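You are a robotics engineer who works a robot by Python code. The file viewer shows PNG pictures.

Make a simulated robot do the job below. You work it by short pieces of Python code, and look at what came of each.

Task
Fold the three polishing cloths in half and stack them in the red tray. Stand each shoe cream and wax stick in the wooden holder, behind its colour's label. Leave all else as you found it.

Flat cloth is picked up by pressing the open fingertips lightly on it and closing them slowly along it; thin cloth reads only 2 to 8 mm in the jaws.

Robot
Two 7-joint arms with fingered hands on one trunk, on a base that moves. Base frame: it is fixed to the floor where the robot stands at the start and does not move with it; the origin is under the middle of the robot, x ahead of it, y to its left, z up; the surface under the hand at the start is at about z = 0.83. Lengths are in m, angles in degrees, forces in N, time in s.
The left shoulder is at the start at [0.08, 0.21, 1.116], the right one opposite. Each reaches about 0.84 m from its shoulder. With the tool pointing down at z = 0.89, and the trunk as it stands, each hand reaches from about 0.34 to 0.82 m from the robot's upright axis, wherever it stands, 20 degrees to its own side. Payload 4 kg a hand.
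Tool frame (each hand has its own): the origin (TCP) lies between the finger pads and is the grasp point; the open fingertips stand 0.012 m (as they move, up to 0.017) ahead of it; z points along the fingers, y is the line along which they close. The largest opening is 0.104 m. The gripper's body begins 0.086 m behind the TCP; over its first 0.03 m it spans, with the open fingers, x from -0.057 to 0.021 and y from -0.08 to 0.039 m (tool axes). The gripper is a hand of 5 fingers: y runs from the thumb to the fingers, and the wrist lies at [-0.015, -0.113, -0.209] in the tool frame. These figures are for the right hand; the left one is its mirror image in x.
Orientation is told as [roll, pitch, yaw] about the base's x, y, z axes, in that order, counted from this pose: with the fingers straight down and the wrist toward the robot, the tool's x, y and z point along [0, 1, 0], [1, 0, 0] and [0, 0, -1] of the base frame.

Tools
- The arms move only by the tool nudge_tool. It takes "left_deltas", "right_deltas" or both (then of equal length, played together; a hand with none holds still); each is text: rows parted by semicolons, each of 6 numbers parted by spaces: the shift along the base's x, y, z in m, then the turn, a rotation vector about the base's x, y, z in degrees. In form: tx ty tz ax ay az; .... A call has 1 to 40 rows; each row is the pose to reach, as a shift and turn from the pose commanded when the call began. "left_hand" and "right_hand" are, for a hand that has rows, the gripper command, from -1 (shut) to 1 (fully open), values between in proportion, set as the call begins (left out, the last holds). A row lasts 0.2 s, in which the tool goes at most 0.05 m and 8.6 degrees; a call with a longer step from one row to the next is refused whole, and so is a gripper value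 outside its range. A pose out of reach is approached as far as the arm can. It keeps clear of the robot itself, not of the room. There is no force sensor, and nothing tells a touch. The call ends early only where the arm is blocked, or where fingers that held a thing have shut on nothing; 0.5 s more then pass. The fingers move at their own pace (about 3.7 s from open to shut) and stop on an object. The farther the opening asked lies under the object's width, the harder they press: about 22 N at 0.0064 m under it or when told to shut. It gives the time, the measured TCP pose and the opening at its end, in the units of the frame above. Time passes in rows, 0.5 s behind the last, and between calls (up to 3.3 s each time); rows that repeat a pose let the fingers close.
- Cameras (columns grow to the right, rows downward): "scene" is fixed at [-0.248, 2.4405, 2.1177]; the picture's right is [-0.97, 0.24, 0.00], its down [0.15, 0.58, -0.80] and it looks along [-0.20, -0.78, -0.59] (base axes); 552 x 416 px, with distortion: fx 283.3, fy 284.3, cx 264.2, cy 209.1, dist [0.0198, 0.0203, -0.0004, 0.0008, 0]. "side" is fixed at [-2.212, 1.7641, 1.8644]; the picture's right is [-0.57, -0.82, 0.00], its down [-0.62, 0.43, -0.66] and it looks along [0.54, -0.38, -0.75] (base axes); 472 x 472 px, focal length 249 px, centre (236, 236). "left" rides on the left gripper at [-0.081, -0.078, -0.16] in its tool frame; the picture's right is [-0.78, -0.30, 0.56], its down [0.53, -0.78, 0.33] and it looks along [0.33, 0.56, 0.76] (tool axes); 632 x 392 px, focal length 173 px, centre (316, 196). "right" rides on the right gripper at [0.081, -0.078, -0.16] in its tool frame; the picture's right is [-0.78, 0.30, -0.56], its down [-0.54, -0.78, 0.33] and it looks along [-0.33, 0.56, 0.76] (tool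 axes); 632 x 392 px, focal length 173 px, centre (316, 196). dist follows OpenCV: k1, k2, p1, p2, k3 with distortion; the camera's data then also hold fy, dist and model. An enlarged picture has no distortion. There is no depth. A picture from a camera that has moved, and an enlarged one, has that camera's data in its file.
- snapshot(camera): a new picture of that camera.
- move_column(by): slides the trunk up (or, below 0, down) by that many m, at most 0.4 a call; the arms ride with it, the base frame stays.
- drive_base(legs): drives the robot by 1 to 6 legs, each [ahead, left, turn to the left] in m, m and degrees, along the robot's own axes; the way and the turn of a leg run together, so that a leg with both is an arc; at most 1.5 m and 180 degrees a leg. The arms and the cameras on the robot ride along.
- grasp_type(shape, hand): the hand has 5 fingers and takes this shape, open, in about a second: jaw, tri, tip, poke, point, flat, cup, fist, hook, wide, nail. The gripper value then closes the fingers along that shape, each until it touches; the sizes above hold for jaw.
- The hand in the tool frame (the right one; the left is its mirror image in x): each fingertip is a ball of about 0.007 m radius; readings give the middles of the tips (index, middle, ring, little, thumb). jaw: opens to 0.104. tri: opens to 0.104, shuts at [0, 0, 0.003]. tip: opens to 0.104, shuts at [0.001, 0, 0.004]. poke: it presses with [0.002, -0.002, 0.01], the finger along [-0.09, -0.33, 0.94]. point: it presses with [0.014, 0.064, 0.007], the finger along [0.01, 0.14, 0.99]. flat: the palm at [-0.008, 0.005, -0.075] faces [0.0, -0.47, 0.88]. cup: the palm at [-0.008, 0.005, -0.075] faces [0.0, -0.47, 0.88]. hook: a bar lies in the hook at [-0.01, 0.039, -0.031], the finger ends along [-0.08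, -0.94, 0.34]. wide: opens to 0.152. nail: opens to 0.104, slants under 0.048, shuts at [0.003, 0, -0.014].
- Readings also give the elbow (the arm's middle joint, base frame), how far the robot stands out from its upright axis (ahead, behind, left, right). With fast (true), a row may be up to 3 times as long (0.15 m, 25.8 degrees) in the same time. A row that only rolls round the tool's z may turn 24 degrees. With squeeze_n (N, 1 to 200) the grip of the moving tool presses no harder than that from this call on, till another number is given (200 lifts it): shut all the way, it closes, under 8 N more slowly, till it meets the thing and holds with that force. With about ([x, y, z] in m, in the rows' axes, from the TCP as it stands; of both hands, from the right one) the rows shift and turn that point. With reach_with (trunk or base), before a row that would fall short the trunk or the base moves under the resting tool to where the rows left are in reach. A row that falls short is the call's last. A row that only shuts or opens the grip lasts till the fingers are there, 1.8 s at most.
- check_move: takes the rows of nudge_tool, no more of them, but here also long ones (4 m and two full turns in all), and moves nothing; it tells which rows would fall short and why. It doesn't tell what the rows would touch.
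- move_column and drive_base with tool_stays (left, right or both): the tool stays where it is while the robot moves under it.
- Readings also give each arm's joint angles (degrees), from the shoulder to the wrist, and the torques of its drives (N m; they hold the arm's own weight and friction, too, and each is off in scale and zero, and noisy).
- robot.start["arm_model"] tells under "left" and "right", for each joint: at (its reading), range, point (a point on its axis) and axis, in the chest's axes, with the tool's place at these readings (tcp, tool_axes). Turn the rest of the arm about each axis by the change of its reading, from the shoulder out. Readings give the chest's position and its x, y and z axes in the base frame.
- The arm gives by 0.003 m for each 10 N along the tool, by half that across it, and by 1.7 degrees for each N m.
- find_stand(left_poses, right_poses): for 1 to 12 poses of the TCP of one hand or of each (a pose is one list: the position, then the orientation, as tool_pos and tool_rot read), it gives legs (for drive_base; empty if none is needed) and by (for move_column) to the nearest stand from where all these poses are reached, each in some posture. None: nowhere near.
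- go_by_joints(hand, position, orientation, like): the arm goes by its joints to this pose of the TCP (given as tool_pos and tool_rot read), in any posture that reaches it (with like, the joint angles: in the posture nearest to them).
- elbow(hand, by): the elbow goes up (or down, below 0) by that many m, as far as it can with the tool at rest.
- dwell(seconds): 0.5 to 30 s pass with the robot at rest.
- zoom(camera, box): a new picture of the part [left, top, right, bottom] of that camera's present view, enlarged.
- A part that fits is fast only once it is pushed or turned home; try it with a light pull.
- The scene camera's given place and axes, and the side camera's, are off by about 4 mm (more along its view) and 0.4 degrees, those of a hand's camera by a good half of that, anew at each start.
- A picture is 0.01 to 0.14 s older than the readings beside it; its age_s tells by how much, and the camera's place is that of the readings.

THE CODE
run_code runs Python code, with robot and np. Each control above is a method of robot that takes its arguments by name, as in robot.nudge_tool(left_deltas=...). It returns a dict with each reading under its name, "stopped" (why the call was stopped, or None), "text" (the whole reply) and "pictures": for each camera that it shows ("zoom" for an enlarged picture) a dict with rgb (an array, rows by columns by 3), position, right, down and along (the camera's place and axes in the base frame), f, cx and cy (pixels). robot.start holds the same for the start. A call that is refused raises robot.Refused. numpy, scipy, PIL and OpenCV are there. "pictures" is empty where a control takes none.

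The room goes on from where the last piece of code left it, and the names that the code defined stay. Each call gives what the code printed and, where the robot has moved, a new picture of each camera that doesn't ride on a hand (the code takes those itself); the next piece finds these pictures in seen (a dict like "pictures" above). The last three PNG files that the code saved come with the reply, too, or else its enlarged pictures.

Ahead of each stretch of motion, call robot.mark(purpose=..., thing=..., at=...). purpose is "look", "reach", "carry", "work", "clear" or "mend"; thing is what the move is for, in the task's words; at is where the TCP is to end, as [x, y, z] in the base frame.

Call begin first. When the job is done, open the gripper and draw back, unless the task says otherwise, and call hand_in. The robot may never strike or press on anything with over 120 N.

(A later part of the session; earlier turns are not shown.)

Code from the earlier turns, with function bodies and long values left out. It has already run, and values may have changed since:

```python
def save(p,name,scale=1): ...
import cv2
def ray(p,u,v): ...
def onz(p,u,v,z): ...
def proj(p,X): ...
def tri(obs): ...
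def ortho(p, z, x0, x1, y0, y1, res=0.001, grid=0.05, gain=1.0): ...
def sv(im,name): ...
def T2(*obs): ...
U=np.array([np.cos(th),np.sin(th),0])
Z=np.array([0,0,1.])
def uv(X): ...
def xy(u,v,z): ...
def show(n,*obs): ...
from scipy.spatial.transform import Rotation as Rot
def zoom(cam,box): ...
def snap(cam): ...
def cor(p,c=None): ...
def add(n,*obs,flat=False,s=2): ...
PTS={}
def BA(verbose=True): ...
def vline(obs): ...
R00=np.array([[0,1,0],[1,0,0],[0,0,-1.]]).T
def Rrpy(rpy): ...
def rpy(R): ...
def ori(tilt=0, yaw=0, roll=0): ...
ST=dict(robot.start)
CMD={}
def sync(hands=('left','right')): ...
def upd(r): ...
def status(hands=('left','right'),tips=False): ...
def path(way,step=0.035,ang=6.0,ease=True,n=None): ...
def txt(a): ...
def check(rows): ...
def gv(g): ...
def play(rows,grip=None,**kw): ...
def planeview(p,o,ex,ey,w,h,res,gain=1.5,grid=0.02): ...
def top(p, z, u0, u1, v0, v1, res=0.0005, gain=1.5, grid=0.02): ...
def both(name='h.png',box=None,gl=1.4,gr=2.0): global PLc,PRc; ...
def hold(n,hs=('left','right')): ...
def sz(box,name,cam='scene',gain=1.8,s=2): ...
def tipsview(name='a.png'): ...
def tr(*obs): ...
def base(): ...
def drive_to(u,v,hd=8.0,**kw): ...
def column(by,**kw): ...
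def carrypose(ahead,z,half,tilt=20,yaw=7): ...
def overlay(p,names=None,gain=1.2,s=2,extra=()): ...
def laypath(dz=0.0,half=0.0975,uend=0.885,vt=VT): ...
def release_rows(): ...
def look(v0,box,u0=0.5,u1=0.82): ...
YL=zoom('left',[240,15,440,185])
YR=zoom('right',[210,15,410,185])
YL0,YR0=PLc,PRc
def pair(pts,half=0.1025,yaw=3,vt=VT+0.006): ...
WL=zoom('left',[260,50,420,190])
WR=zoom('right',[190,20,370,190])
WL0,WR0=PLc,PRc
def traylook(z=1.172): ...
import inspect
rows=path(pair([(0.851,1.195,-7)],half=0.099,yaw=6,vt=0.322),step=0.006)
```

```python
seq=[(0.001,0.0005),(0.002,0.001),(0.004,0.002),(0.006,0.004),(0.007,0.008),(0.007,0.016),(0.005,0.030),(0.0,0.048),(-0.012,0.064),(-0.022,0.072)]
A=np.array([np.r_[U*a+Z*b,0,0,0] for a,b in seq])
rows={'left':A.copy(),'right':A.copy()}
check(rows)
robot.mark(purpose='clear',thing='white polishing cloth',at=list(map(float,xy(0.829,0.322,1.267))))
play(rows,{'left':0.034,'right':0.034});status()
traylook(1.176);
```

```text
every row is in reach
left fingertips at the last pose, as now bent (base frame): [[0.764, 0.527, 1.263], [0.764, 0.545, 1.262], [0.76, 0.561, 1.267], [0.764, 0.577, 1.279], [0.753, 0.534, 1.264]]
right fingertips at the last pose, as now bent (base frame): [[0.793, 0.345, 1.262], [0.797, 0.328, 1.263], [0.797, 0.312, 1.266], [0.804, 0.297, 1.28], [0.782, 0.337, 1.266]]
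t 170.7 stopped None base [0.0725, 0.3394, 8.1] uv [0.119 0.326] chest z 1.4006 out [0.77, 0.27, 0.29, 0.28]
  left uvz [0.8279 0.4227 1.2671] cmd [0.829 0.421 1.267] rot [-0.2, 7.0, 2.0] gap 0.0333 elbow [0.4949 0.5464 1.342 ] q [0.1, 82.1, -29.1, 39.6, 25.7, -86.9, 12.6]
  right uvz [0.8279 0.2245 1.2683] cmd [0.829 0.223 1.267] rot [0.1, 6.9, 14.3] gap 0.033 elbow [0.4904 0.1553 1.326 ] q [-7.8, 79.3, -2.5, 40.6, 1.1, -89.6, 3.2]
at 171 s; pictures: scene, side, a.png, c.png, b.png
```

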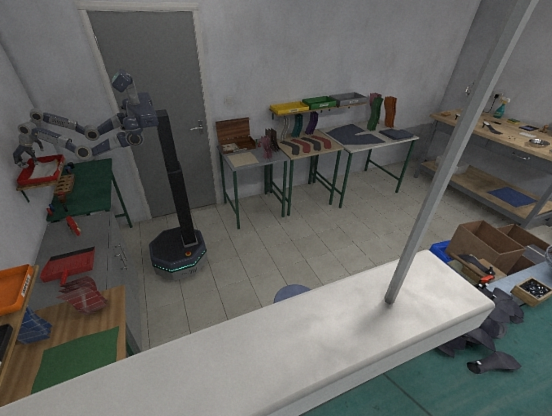

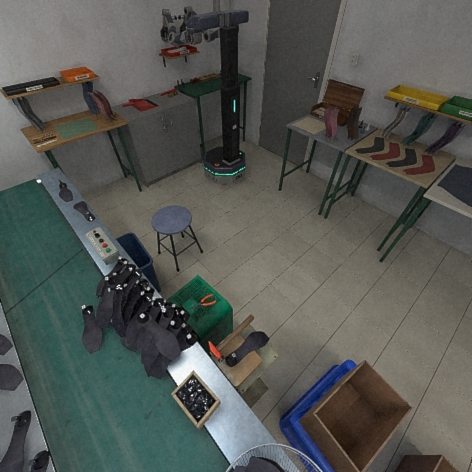

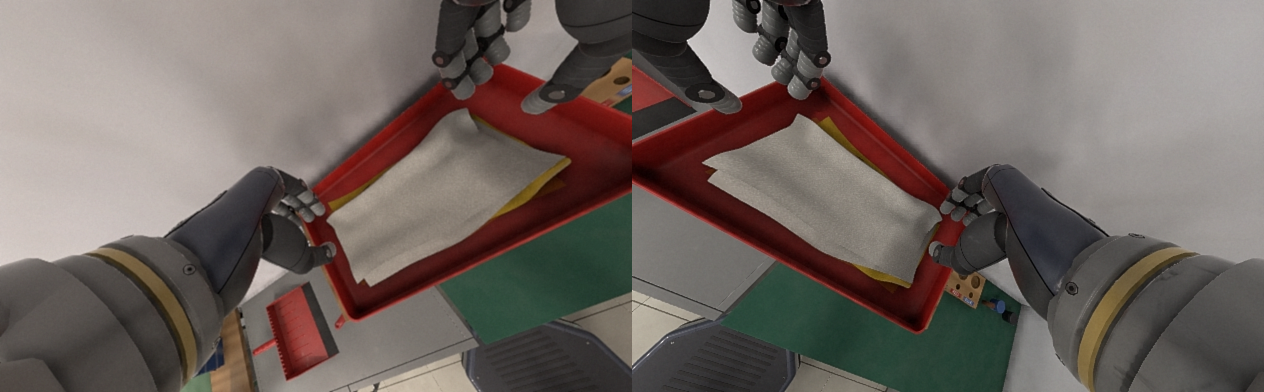

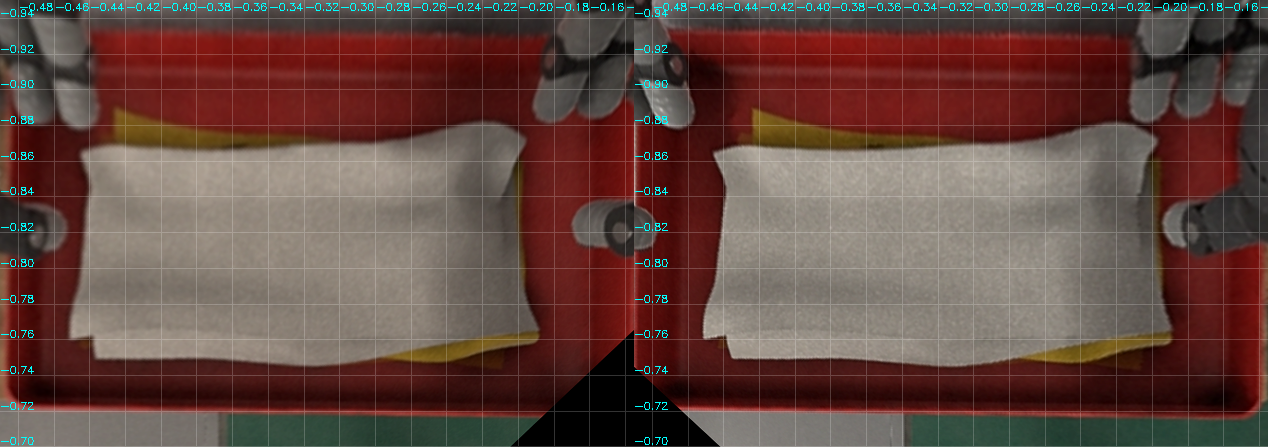

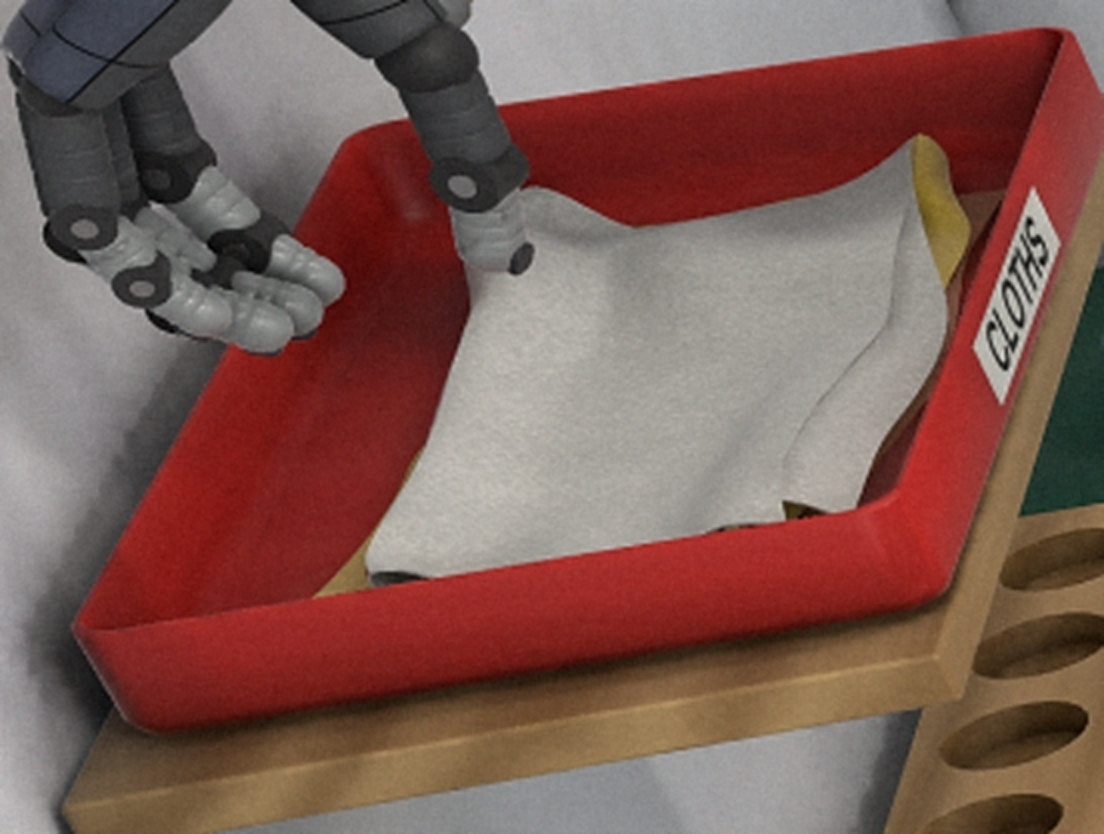

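```python
print({k:np.round(uv(v),4).tolist() for k,v in PTS.items()} if isinstance(PTS,dict) else PTS)
for h in ('left','right'):
    print(h,robot.start['arm_model'][h])
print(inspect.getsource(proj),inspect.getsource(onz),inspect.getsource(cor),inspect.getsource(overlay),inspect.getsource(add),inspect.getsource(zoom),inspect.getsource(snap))
g=lambda p,k:np.clip(p['rgb']*k,0,255).astype(np.uint8)
for n in 'YL YR YL0 YR0 WL WR WL0 WR0'.split(): p=eval(n);print(n,p['rgb'].shape,uv(p['position']),p['f'])
sv(np.vstack([np.hstack([g(YL0,1.5),g(YR0,1.9)]),np.hstack([g(WL0,1.5),g(WR0,1.9)])]),'a.png')
def padto(a,H,W):
    o=np.zeros((H,W,3),np.uint8);o[:a.shape[0],:a.shape[1]]=a[:H,:W];return o
sv(np.vstack([np.hstack([padto(g(YL,1.6),400,632),padto(g(YR,2.0),400,632)]),np.hstack([padto(g(WL,1.6),400,632),padto(g(WR,2.0),400,632)])]),'b.png')
```

```text
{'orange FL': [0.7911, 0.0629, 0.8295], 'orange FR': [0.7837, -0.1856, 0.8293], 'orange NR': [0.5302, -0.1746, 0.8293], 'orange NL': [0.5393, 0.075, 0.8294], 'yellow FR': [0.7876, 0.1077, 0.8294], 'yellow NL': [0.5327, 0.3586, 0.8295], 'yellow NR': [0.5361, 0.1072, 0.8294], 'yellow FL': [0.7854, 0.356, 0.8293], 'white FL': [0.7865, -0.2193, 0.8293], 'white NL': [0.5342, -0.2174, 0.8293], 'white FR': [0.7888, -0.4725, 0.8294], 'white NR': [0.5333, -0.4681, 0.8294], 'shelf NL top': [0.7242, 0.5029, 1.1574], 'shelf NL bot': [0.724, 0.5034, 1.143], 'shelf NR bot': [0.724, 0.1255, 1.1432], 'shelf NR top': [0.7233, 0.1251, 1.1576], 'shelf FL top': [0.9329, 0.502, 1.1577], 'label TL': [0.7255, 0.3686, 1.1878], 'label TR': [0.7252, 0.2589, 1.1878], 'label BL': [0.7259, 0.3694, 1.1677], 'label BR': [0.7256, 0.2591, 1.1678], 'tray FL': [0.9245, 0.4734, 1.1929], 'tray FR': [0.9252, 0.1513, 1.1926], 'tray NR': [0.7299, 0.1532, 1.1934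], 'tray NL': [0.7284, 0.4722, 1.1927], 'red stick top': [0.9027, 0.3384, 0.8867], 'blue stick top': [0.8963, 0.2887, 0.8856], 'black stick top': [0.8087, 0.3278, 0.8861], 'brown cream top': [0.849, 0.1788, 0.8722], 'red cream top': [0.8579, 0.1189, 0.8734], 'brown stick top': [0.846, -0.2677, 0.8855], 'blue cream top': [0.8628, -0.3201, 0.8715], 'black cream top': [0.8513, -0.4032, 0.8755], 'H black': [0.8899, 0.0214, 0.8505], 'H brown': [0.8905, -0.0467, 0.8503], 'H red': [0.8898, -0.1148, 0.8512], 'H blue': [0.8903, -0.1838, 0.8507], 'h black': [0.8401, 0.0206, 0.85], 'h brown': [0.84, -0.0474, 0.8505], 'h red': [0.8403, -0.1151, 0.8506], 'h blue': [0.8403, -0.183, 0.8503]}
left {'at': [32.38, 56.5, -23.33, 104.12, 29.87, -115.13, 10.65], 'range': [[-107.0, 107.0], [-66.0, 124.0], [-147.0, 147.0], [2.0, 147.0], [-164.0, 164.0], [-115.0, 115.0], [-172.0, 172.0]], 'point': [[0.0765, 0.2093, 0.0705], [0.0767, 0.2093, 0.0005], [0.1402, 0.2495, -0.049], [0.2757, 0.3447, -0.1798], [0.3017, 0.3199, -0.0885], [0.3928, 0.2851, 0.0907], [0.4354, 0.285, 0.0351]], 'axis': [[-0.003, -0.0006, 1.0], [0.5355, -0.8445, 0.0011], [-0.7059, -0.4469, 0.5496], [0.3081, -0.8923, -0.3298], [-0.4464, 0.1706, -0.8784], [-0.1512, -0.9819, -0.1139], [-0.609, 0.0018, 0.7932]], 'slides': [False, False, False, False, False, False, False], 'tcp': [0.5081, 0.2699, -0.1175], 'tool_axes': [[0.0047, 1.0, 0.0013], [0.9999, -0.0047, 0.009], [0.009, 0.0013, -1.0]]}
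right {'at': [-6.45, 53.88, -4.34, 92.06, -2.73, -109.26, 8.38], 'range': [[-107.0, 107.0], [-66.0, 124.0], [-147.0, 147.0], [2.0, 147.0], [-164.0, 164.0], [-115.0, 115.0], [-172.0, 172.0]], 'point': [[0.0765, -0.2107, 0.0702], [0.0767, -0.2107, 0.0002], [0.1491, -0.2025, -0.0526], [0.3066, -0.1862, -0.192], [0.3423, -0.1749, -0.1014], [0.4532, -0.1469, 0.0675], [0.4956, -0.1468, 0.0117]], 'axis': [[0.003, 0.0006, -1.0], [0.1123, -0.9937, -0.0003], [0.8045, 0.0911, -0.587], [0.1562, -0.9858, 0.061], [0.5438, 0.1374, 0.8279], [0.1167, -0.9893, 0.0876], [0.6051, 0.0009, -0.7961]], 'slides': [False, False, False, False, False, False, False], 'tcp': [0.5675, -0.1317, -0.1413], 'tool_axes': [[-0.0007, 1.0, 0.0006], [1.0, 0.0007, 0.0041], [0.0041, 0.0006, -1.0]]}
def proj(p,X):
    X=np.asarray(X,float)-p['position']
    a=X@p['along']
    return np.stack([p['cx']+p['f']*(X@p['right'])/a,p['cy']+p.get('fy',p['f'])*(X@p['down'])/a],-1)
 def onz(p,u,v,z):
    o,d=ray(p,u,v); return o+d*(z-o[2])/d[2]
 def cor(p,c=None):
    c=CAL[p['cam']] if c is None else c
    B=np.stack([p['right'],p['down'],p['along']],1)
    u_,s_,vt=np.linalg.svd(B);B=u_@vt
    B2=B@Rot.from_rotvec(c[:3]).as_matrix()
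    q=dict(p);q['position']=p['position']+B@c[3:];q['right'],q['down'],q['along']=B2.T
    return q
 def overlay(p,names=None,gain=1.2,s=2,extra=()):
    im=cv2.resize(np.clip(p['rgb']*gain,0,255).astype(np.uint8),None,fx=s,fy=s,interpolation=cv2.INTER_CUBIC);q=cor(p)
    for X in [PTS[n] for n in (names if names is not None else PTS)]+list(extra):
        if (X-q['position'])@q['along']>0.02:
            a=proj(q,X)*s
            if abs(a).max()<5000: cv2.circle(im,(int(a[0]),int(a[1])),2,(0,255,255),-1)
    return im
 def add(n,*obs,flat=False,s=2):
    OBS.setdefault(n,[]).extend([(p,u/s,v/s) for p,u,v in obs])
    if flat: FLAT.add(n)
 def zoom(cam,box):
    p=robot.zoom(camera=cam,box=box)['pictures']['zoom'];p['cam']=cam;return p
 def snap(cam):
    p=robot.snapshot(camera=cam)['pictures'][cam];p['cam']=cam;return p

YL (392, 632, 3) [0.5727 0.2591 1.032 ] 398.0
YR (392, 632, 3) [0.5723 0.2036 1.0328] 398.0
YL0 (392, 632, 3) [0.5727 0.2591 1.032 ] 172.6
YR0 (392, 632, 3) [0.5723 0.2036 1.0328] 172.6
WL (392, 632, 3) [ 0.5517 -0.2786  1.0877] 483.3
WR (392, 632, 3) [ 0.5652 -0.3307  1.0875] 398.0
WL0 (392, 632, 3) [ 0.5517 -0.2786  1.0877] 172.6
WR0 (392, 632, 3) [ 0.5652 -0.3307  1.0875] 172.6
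at 171 s; pictures: a.png, b.png
```

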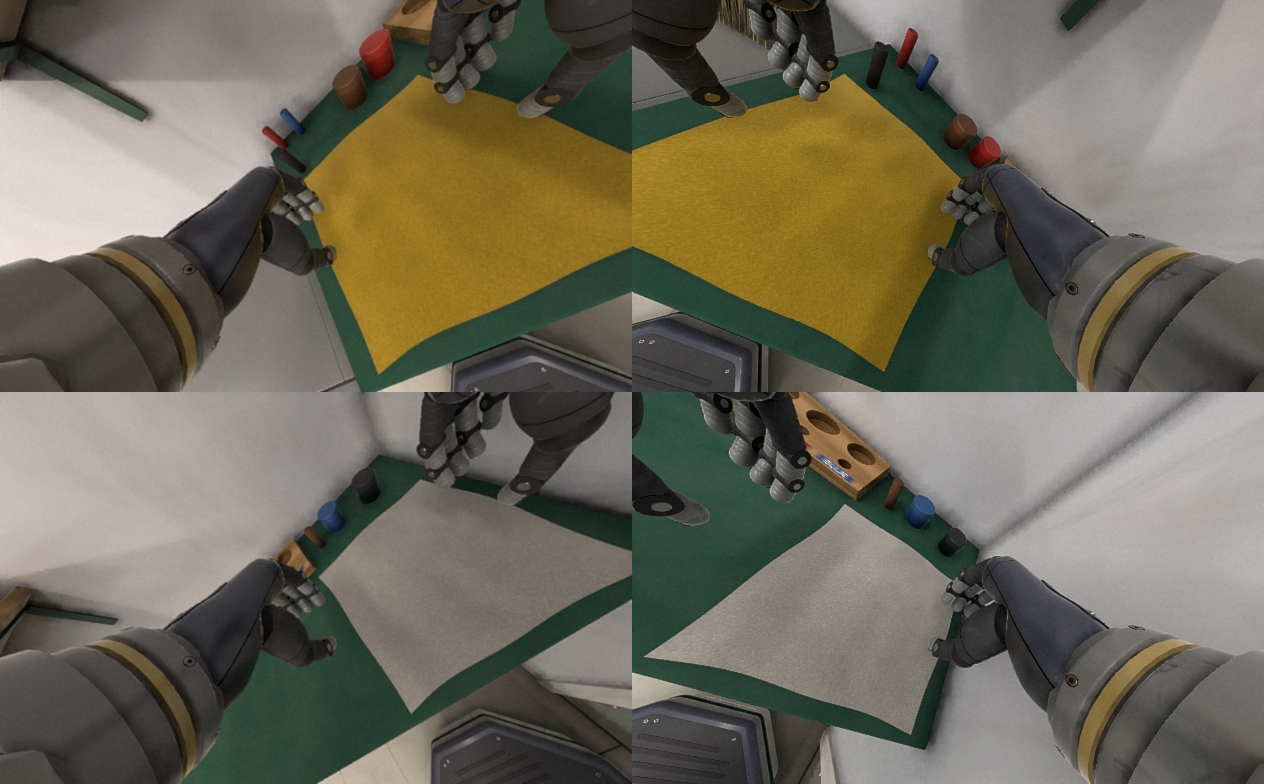

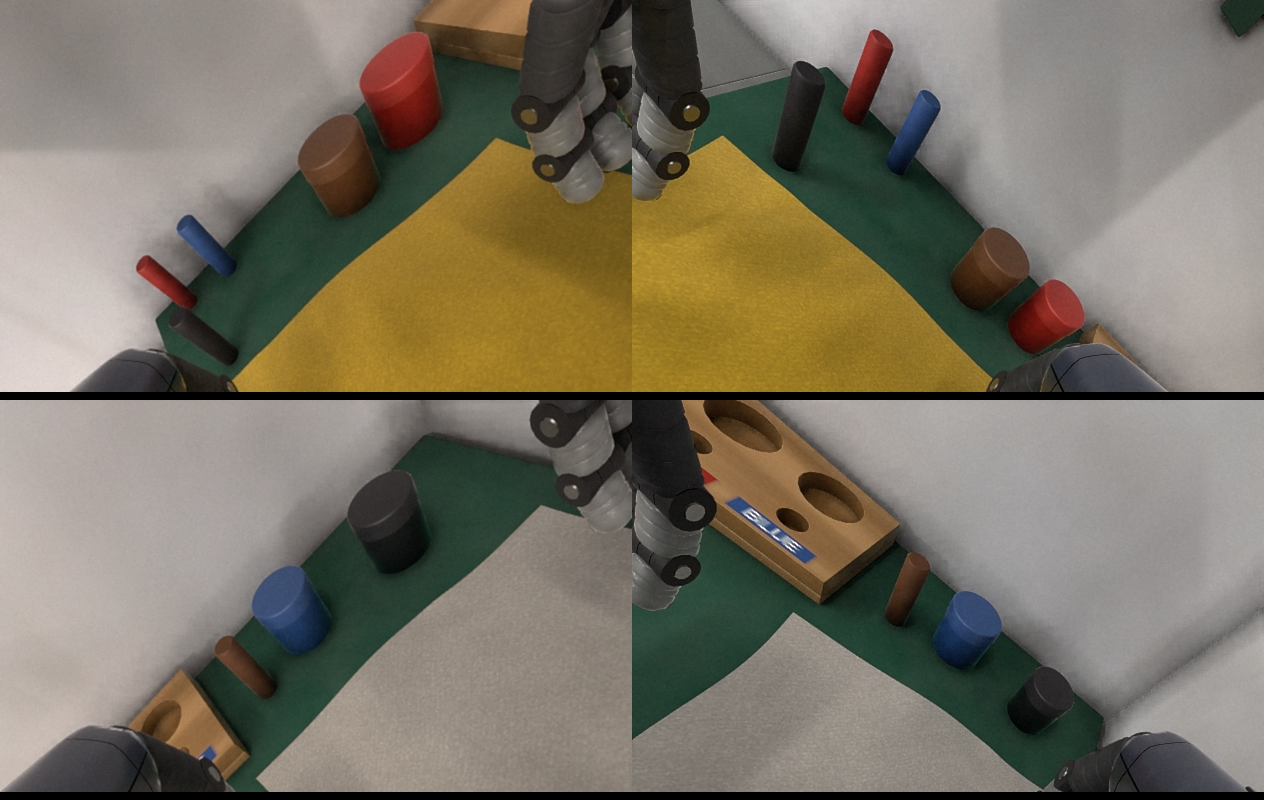

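```python
from scipy.spatial import ConvexHull
from scipy.ndimage import map_coordinates, gaussian_filter
from scipy.optimize import minimize, least_squares
ZT=0.8294
def cylpts(c,r,z0,z1,n=48,ax=None):
    a=np.linspace(0,2*np.pi,n,endpoint=False);ring=np.c_[np.cos(a)*r,np.sin(a)*r,0*a]
    c=np.array([c[0],c[1],0.])
    return c+ring+Z*z0,c+ring+Z*z1
def sil(q,c,r,z0,z1,m=120):
    b,t=cylpts(c,r,z0,z1);P=proj(q,np.vstack([b,t]));H=P[ConvexHull(P).vertices];H=np.vstack([H,H[:1]])
    s=np.r_[0,np.cumsum(np.linalg.norm(np.diff(H,axis=0),axis=1))];tt=np.linspace(0,s[-1],m,endpoint=False)
    Q=np.c_[np.interp(tt,s,H[:,0]),np.interp(tt,s,H[:,1])];T=np.roll(Q,-1,0)-np.roll(Q,1,0);T/=np.linalg.norm(T,axis=1)[:,None]
    return Q,np.c_[T[:,1],-T[:,0]]
def prep(p,sg=0.8):
    k='_l%g'%sg
    if k not in p: p[k]=np.stack([gaussian_filter(np.sqrt(p['rgb'][...,i].astype(float)+4),sg) for i in range(3)],-1)
    return p[k]
def samp(I,Q): return np.stack([map_coordinates(I[...,i],[Q[:,1]-0.5,Q[:,0]-0.5],order=1,mode='nearest') for i in range(3)],-1)
def escore(p,Q,N,d=1.0,sg=0.8):
    I=prep(p,sg);return np.sqrt(np.linalg.norm(samp(I,Q+N*d)-samp(I,Q-N*d),axis=1)+0.05).mean()
def fitcyl(pics,c,r,h,z0=ZT,fix=()):
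    qs=[cor(p) for p in pics];x=np.array([c[0],c[1],r,h])
    for sg,d in ((2.0,2.5),(0.8,1.0)):
        def f(y):
            y=y*1e-3+x
            for i in fix: y[i]=x[i]
            return -sum(escore(p,*sil(q,y[:2],y[2],z0,z0+y[3]),d=d,sg=sg) for p,q in zip(pics,qs))
        s=minimize(f,np.zeros(4),method='Nelder-Mead',options=dict(initial_simplex=np.vstack([np.zeros(4),np.eye(4)*1.0]),xatol=0.02,fatol=1e-5))
        dx=s.x*1e-3
        for i in fix: dx[i]=0
        x=x+dx
    return x
def crop(p,X,rad,lines=(),S=200,gain=1.8):
    q=cor(p);c=proj(q,X);w=rad*q['f']/((X-q['position'])@q['along']);k=S/(2*w)
    M=np.array([[k,0,S/2-k*(c[0]-0.5)-0.5],[0,k,S/2-k*(c[1]-0.5)-0.5]])
    im=cv2.warpAffine(np.clip(p['rgb']*gain,0,255).astype(np.uint8),M,(S,S),flags=cv2.INTER_CUBIC)
    for L in lines:
        P=proj(q,L) if L.shape[1]==3 else L
        for a in (P-c)*k+S/2-0.5: cv2.circle(im,(int(round(a[0])),int(round(a[1]))),0,(0,255,255),-1)
    return im
SC=zoom('scene',[20,165,112,234]);SD=zoom('side',[160,45,238,123])
ITEM={}
ims=[]
for n,pics in [('red stick',[YL,YR]),('blue stick',[YL,YR]),('black stick',[YL,YR]),('brown cream',[YL,YR]),('red cream',[YL,YR]),('brown stick',[WL,WR]),('blue cream',[WL,WR]),('black cream',[WL,WR])]:
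    c=PTS[n+' top'];st='stick' in n
    x=fitcyl(pics,c,0.007 if st else 0.019,0.057 if st else 0.043);ITEM[n]=x
    print(n,uv([x[0],x[1],ZT+x[3]]),'r %.4f h %.4f'%(x[2],x[3]))
    ims.append(np.vstack([crop(p,np.r_[x[:2],ZT+x[3]/2],0.042,[sil(cor(p),x[:2],x[2],ZT,ZT+x[3],60)[0]],S=190) for p in pics+[SC,SD]]))
sv(np.hstack(ims),'a.png')
```

```text
red stick [0.9057 0.3388 0.8866] r 0.0087 h 0.0572
blue stick [0.8984 0.29   0.8869] r 0.0088 h 0.0575
black stick [0.809  0.3287 0.8876] r 0.0084 h 0.0582
brown cream [0.852  0.1792 0.8736] r 0.0227 h 0.0442
red cream [0.8619 0.1177 0.874 ] r 0.0225 h 0.0446
brown stick [ 0.8469 -0.2687  0.8864] r 0.0089 h 0.0570
blue cream [ 0.8641 -0.3221  0.8732] r 0.0227 h 0.0438
black cream [ 0.8515 -0.4082  0.8755] r 0.0212 h 0.0461
at 171 s; pictures: a.png
```

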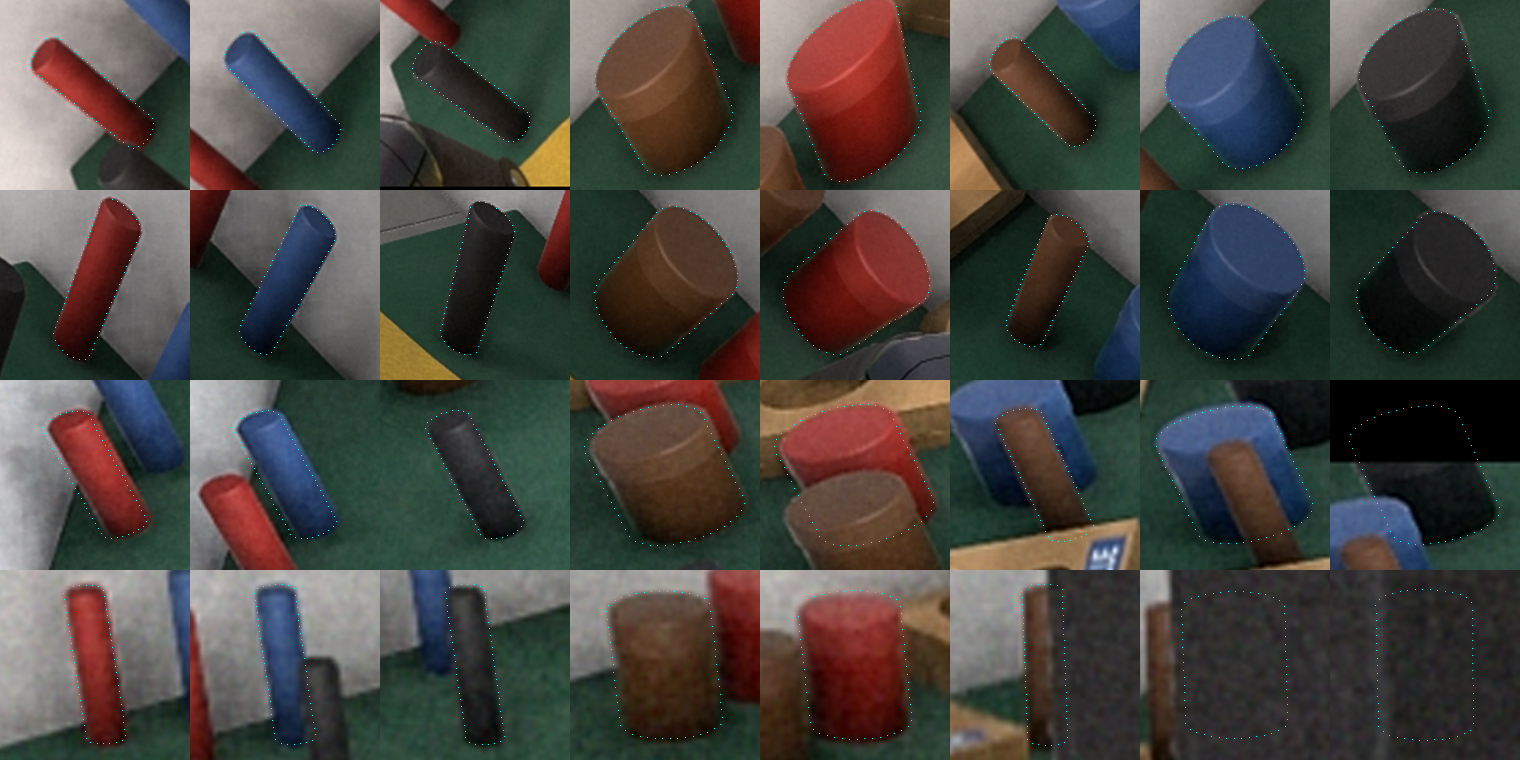

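```python
def circ(c,r,z,n=60): return cylpts(c,r,z,z,n)[0]
def fitcirc(pics,c,r,z,fixz=True):
    qs=[cor(p) for p in pics];x=np.array([c[0],c[1],r,z])
    def sc(p,q,y,d,sg):
        Q=proj(q,circ(y[:2],y[2],y[3],90));T=np.roll(Q,-1,0)-np.roll(Q,1,0);T/=np.linalg.norm(T,axis=1)[:,None]
        return escore(p,Q,np.c_[T[:,1],-T[:,0]],d,sg)
    for sg,d in ((1.5,2.0),(0.8,1.0)):
        k=3 if fixz else 4
        f=lambda y:-sum(sc(p,q,x+np.r_[y,np.zeros(4-k)]*1e-3,d,sg) for p,q in zip(pics,qs))
        s=minimize(f,np.zeros(k),method='Nelder-Mead',options=dict(initial_simplex=np.vstack([np.zeros(k),np.eye(k)*1.0]),xatol=0.02,fatol=1e-5))
        x=x+np.r_[s.x,np.zeros(4-k)]*1e-3
    return x
SH=zoom('scene',[42,160,88,205])
for n in ['H black','H brown','H red','H blue','h black','h brown','h red','h blue']:
    x=fitcirc([SH],PTS[n],0.0245 if n[0]=='H' else 0.0105,0.8505);print(n,'scene',uv([x[0],x[1],x[3]]),'r %.4f'%x[2])
for n in ['H red','H blue','h blue']:
    x=fitcirc([WR],PTS[n],0.0245 if n[0]=='H' else 0.0105,0.8505);print(n,'WR',uv([x[0],x[1],x[3]]),'r %.4f'%x[2])
ims=[crop(p,PTS[n],0.045,[circ(PTS[n],r,0.8505),circ(PTS[n],r,0.8505-0.015)],S=400,gain=2.2) for p,n,r in [(WR,'H blue',0.025),(WR,'h blue',0.011),(SH,'H brown',0.025)]]
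ims2=[crop(p,PTS[n],0.045,[],S=400,gain=2.6) for p,n,r in [(WR,'H blue',0.025),(WR,'h blue',0.011),(SH,'H brown',0.025)]]
sv(np.vstack([np.hstack(ims),np.hstack(ims2)]),'a.png')
sv(cv2.resize(g(SH,2.0),None,fx=2,fy=2,interpolation=cv2.INTER_CUBIC),'b.png')
sv(top(SH,0.8505,0.79,0.95,-0.25,0.09,res=0.0003,gain=2),'c.png')
```

```text
H black scene [0.8897 0.0224 0.8505] r 0.0235
H brown scene [ 0.8899 -0.0457  0.8505] r 0.0235
H red scene [ 0.8895 -0.1139  0.8505] r 0.0231
H blue scene [ 0.8896 -0.1819  0.8505] r 0.0232
h black scene [0.8398 0.0222 0.8505] r 0.0100
h brown scene [ 0.84   -0.046   0.8505] r 0.0099
h red scene [ 0.84   -0.1143  0.8505] r 0.0100
h blue scene [ 0.84   -0.1826  0.8505] r 0.0100
H red WR [ 0.8895 -0.1159  0.8505] r 0.0235
H blue WR [ 0.8897 -0.1837  0.8505] r 0.0235
h blue WR [ 0.8397 -0.1836  0.8505] r 0.0100
at 171 s; pictures: a.png, b.png, c.png
```

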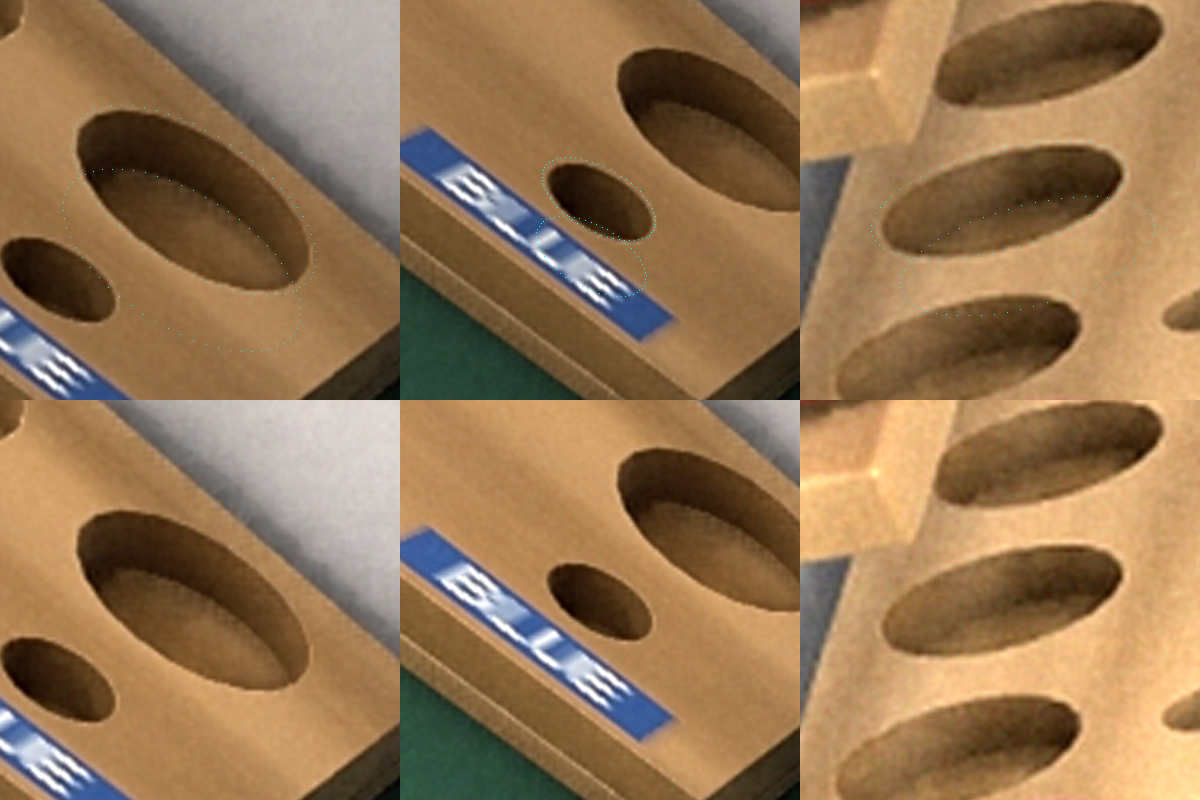

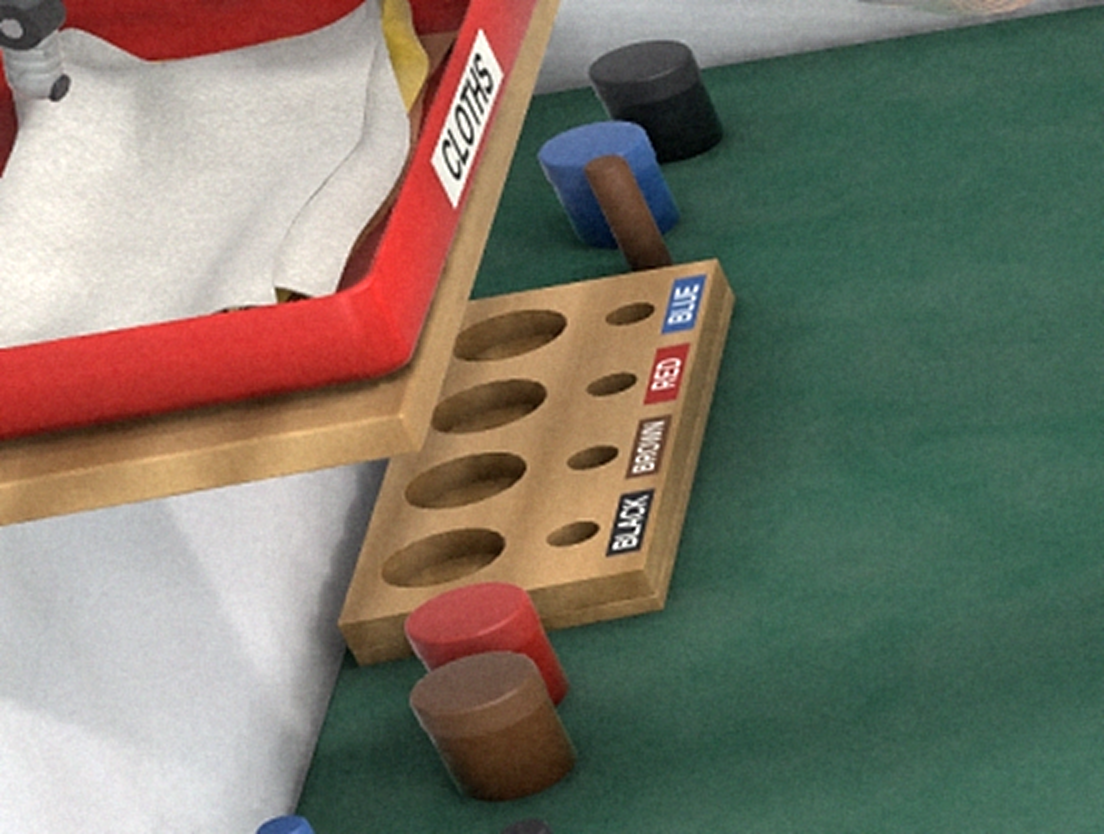

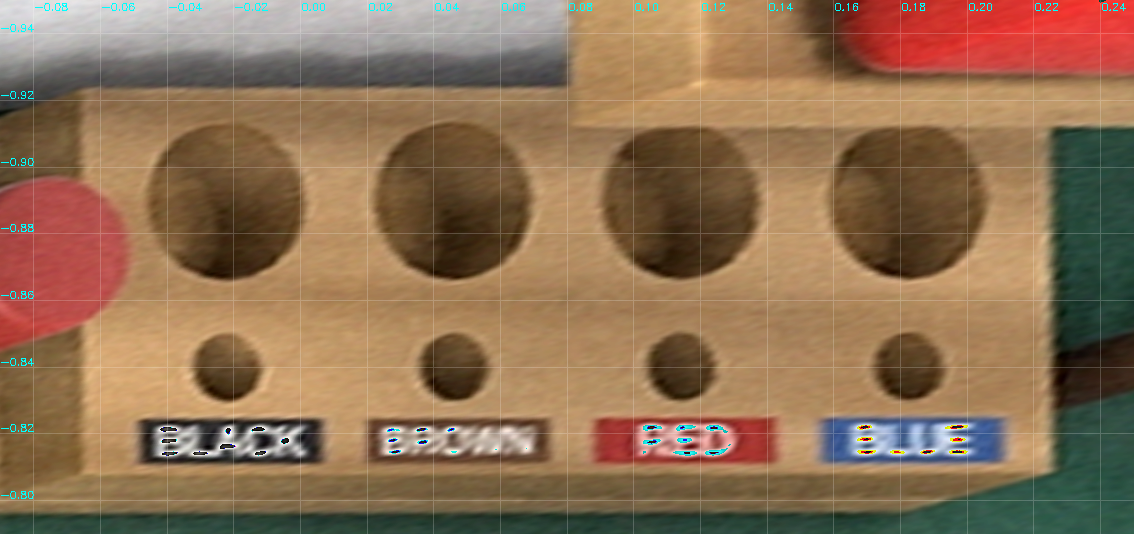

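```python
print({k:v for k,v in ST.items() if k not in('pictures','text') and not k.startswith(('left','right'))})
AM=robot.start['arm_model']
def fk(h,q):
    m=AM[h];R=np.eye(3);t=np.zeros(3);pts=[]
    for a0,p,ax,qq in zip(m['at'],m['point'],m['axis'],q):
        p=np.array(p);ax=np.array(ax)/np.linalg.norm(ax)
        pts.append(R@p+t)
        Rj=Rot.from_rotvec(ax*np.radians(qq-a0)).as_matrix()
        t=t+R@(p-Rj@p);R=R@Rj
    return R@np.array(m['tcp'])+t,R@np.array(m['tool_axes']).T,np.array(pts)
Rb8=Rot.from_euler('z',8.1,degrees=True).as_matrix()
C0=np.array(ST['chest position'])
for h in ('left','right'):
    p,R,pts=fk(h,ST[h+'_joint angles']);print(h,uv(C0+Rb8@p),np.round(Rot.from_matrix(Rb8@R@CMD[h][1].T).as_rotvec(degrees=True),1));print(np.array([uv(C0+Rb8@a) for a in pts]))
print(uv(C0))
```

```text
{'stopped': None, 't': 170.7, 'trunk travel left (down, up)': [-0.777, 0.063], 'robot x, y, heading': [0.0725, 0.3394, 8.1], 'stands out': [0.77, 0.27, 0.29, 0.28], 'chest position': [0.0803, 0.3396, 1.4006], 'chest axes': [[0.9897, 0.1431, -0.0039], [-0.1431, 0.9897, -0.0001], [0.0038, 0.0006, 1.0]], 'arm_model': {'left': {'at': [32.38, 56.5, -23.33, 104.12, 29.87, -115.13, 10.65], 'range': [[-107.0, 107.0], [-66.0, 124.0], [-147.0, 147.0], [2.0, 147.0], [-164.0, 164.0], [-115.0, 115.0], [-172.0, 172.0]], 'point': [[0.0765, 0.2093, 0.0705], [0.0767, 0.2093, 0.0005], [0.1402, 0.2495, -0.049], [0.2757, 0.3447, -0.1798], [0.3017, 0.3199, -0.0885], [0.3928, 0.2851, 0.0907], [0.4354, 0.285, 0.0351]], 'axis': [[-0.003, -0.0006, 1.0], [0.5355, -0.8445, 0.0011], [-0.7059, -0.4469, 0.5496], [0.3081, -0.8923, -0.3298], [-0.4464, 0.1706, -0.8784], [-0.1512, -0.9819, -0.1139], [-0.609, 0.0018, 0.7932]], 'slides': [False, False, False, False, False, False, False], 'tcp':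 [0.5081, 0.2699, -0.1175], 'tool_axes': [[0.0047, 1.0, 0.0013], [0.9999, -0.0047, 0.009], [0.009, 0.0013, -1.0]]}, 'right': {'at': [-6.45, 53.88, -4.34, 92.06, -2.73, -109.26, 8.38], 'range': [[-107.0, 107.0], [-66.0, 124.0], [-147.0, 147.0], [2.0, 147.0], [-164.0, 164.0], [-115.0, 115.0], [-172.0, 172.0]], 'point': [[0.0765, -0.2107, 0.0702], [0.0767, -0.2107, 0.0002], [0.1491, -0.2025, -0.0526], [0.3066, -0.1862, -0.192], [0.3423, -0.1749, -0.1014], [0.4532, -0.1469, 0.0675], [0.4956, -0.1468, 0.0117]], 'axis': [[0.003, 0.0006, -1.0], [0.1123, -0.9937, -0.0003], [0.8045, 0.0911, -0.587], [0.1562, -0.9858, 0.061], [0.5438, 0.1374, 0.8279], [0.1167, -0.9893, 0.0876], [0.6051, 0.0009, -0.7961]], 'slides': [False, False, False, False, False, False, False], 'tcp': [0.5675, -0.1317, -0.1413], 'tool_axes': [[-0.0007, 1.0, 0.0006], [1.0, 0.0007, 0.0041], [0.0041, 0.0006, -1.0]]}}, 'stopped in row 1 (left hand)': 'the held thing left the tool; the commanded pose is now the measured one', 'stopped in row 4 (right hand)': 'the held thing left the tool; the commanded pose is now the measured one'}
left [0.826  0.4208 1.2722] [-0.1 -0.5 -0.1]
[[0.2029 0.5346 1.4711]
 [0.2031 0.5346 1.4011]
 [0.2923 0.5349 1.3889]
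 [0.498  0.5454 1.3434]
 [0.5678 0.5083 1.4015]
 [0.7391 0.4456 1.4929]
 [0.7744 0.4417 1.4325]]
right [0.8252 0.222  1.2731] [ 0.2 -0.4  0.2]
[[0.2036 0.1146 1.4708]
 [0.2039 0.1146 1.4008]
 [0.2915 0.1267 1.3844]
 [0.4925 0.1537 1.3264]
 [0.5644 0.1671 1.3917]
 [0.7384 0.1971 1.4939]
 [0.7737 0.2011 1.4335]]
[0.1268 0.3251 1.4006]
at 171 s; pictures: none, as the robot has not moved
```

```python
SG={'left':1,'right':-1}
def oA(h,yin,lean,tilt=0):
    s=SG[h];return ori(0,-s*yin)@R00.T@Rot.from_euler('x',s*lean,degrees=True).as_matrix()@Rot.from_euler('y',-tilt,degrees=True).as_matrix()@R00
def ik(h,p,R,C,q0,w=0.002):
    lo,hi=np.array(AM[h]['range']).T
    def f(q):
        a,B,_=fk(h,q)
        return np.r_[(C+Rb8@a-p)*10,Rot.from_matrix(Rb8@B@R.T).as_rotvec(),w*np.radians(q-q0)]
    s=least_squares(f,np.clip(q0,lo+1,hi-1),bounds=(lo,hi));a,B,pts=fk(h,s.x)
    return s.x,np.linalg.norm(s.fun[:6]),np.array([uv(C+Rb8@x) for x in pts])
poses={'left':[('red cream',0.861,0.118,0.864,45,25),('H red',0.89,-0.115,0.87,65,25),('brown cream',0.851,0.179,0.864,35,25),('H brown',0.89,-0.047,0.87,65,25),
 ('black stick',0.809,0.328,0.876,30,20),('h black',0.84,0.021,0.882,50,20),('blue stick',0.898,0.29,0.876,80,35),('h blue',0.84,-0.183,0.882,70,35),('red stick',0.905,0.338,0.876,80,35),('h red',0.84,-0.115,0.882,70,35)],
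 'right':[('blue cream',0.864,-0.322,0.864,30,25),('H blue',0.89,-0.183,0.87,65,25),('black cream',0.851,-0.405,0.864,15,25),('H black',0.89,0.021,0.87,65,25),('brown stick',0.847,-0.268,0.876,30,20),('h brown',0.84,-0.047,0.882,50,20)]}
np.set_printoptions(suppress=True,linewidth=200)
for (bu,bv,cz) in [(0.19,0.0,1.05),(0.19,0.03,1.12)]:
    C=xy(bu+0.008,bv,cz);print('stand',bu,bv,cz)
    for h in poses:
        q0=np.array([10,60,-35,70,30,-70,0.]) if h=='left' else np.array([10,60,35,70,-30,-70,0.])
        for n,u,v,z,yin,lean in poses[h]:
            q,e,pts=ik(h,xy(u,v,z),oA(h,yin,lean),C,q0)
            print(' ',h,n.ljust(12),'err %.3f'%e,np.round(q),'elbow',pts[3].round(2),'wrist',pts[5].round(2))
```

```text
stand 0.19 0.0 1.05
  left red cream    err 0.000 [ 16.  63. -43.  73.  32. -77. -23.] elbow [0.52 0.29 0.9 ] wrist [0.73 0.15 1.06]
  left H red        err 0.000 [-16.  78. -39.  35.  38. -62. -35.] elbow [0.56 0.14 0.97] wrist [ 0.77 -0.04  1.07]
  left brown cream  err 0.000 [ 22.  61. -43.  78.  28. -81. -18.] elbow [0.51 0.32 0.89] wrist [0.72 0.18 1.06]
  left H brown      err 0.000 [ -6.  73. -40.  47.  41. -66. -38.] elbow [0.56 0.2  0.95] wrist [0.77 0.02 1.07]
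  left black stick  err 0.000 [ 39.  58. -35.  82.  37. -87. -30.] elbow [0.46 0.37 0.88] wrist [0.68 0.33 1.08]
  left h black      err 0.000 [  5.  67. -42.  69.  35. -80. -17.] elbow [0.54 0.25 0.92] wrist [0.72 0.07 1.08]
  left blue stick   err 0.000 [ 29.  67. -24.  50.  61. -81. -97.] elbow [0.51 0.35 0.92] wrist [0.77 0.38 1.06]
  left h blue       err 0.000 [-20.  75. -48.  47.  30. -62. -26.] elbow [0.55 0.13 0.96] wrist [ 0.7  -0.11  1.06]
  left red stick    err 0.000 [  30.   72.  -20.   39.   61.  -82. -105.] elbow [0.51 0.36 0.94] wrist [0.78 0.43 1.06]
  left h red        err 0.000 [ -9.  70. -49.  61.  32. -66. -28.] elbow [0.55 0.18 0.94] wrist [ 0.7  -0.05  1.06]
  right blue cream   err 0.000 [  2.  57.  20.  71.  -3. -85. -58.] elbow [ 0.52 -0.21  0.87] wrist [ 0.73 -0.31  1.06]
  right H blue       err 0.000 [ -5.  64.  22.  59.  10. -89. -81.] elbow [ 0.53 -0.18  0.9 ] wrist [ 0.77 -0.25  1.07]
  right black cream  err 0.000 [  7.  59.  22.  69. -11. -81. -52.] elbow [ 0.52 -0.23  0.88] wrist [ 0.72 -0.36  1.06]
  right H black      err 0.000 [-25.  67.  17.  51.   0. -76. -61.] elbow [ 0.52 -0.09  0.92] wrist [ 0.77 -0.05  1.07]
  right brown stick  err 0.000 [ -3.  57.  19.  75.  -4. -91. -51.] elbow [ 0.52 -0.19  0.87] wrist [ 0.72 -0.27  1.08]
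  right h brown      err 0.000 [-22.  59.  13.  72.  -2. -89. -46.] elbow [ 0.5  -0.11  0.88] wrist [ 0.72 -0.1   1.08]
stand 0.19 0.03 1.12
  left red cream    err 0.000 [ 13.  56. -47.  70.  27. -69. -20.] elbow [0.51 0.31 0.94] wrist [0.73 0.15 1.06]
  left H red        err 0.000 [-22.  75. -39.  25.  36. -51. -36.] elbow [0.54 0.15 1.03] wrist [ 0.77 -0.04  1.07]
  left brown cream  err 0.000 [ 19.  53. -46.  76.  21. -73. -14.] elbow [0.49 0.33 0.93] wrist [0.72 0.18 1.06]
  left H brown      err 0.000 [-10.  68. -42.  41.  38. -57. -37.] elbow [0.55 0.21 1.  ] wrist [0.77 0.02 1.07]
  left black stick  err 0.000 [ 38.  49. -39.  84.  31. -79. -29.] elbow [0.44 0.38 0.91] wrist [0.68 0.33 1.08]
  left h black      err 0.000 [  2.  60. -45.  66.  30. -71. -15.] elbow [0.53 0.26 0.96] wrist [0.72 0.07 1.08]
  left blue stick   err 0.000 [ 27.  59. -27.  52.  60. -73. -98.] elbow [0.49 0.36 0.95] wrist [0.77 0.38 1.06]
  left h blue       err 0.000 [-26.  71. -49.  37.  26. -51. -23.] elbow [0.53 0.13 1.01] wrist [ 0.7  -0.11  1.06]
  left red stick    err 0.000 [  29.   63.  -22.   43.   61.  -75. -106.] elbow [0.5  0.37 0.97] wrist [0.78 0.43 1.06]
  left h red        err 0.000 [-13.  65. -51.  54.  28. -57. -25.] elbow [0.54 0.2  0.98] wrist [ 0.7  -0.05  1.06]
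  right blue cream   err 0.000 [  5.  51.  22.  68.   1. -76. -63.] elbow [ 0.5  -0.19  0.92] wrist [ 0.73 -0.31  1.06]
  right H blue       err 0.000 [ -3.  57.  24.  57.  13. -83. -88.] elbow [ 0.52 -0.16  0.94] wrist [ 0.77 -0.25  1.07]
  right black cream  err 0.000 [ 10.  53.  24.  64.  -7. -72. -56.] elbow [ 0.5  -0.21  0.92] wrist [ 0.72 -0.36  1.06]
  right H black      err 0.000 [-22.  58.  17.  53.   5. -71. -65.] elbow [ 0.5  -0.08  0.95] wrist [ 0.77 -0.05  1.07]
  right brown stick  err 0.000 [ -1.  50.  21.  73.  -0. -83. -56.] elbow [ 0.49 -0.17  0.91] wrist [ 0.72 -0.27  1.08]
  right h brown      err 0.000 [-19.  49.  14.  73.   2. -83. -50.] elbow [ 0.48 -0.11  0.91] wrist [ 0.72 -0.1   1.08]
at 171 s; pictures: none, as the robot has not moved
```

```python
p1=zoom('scene',[5,105,105,180]);p2=zoom('side',[148,0,218,70])
def joints(h):
    C=np.array(ST['chest position']);A=np.array(ST['chest axes']).T
    p,R,pts=fk(h,ST[h+'_joint angles']);P=C+pts@A.T;d=np.array(ST[h+'_tool_pos'])-(C+A@p)
    return P+d
J=joints('left');print([uv(j) for j in J])
W=J[5]
sv(planeview(cor(p1) if False else p1,W-U*(W@U)-Z*W[2],-U,-Z,(-0.95,-0.4),(-1.62,-1.22),0.0005,2.0,0.02),'a.png')
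sv(np.hstack([overlay(p1,[],2.0,1,J)[:416,:552],padto(overlay(p2,[],1.6,1,J),416,472)]),'b.png')
sv(overlay(p2,[],1.8,2,J),'c.png')
```

```text
[array([0.2054, 0.5351, 1.4684]), array([0.2053, 0.5351, 1.3984]), array([0.2944, 0.5356, 1.3859]), array([0.5   , 0.5466, 1.3396]), array([0.5701, 0.5096, 1.3974]), array([0.7418, 0.4473, 1.4882]), array([0.7769, 0.4435, 1.4276])]
at 171 s; pictures: a.png, b.png, c.png
```

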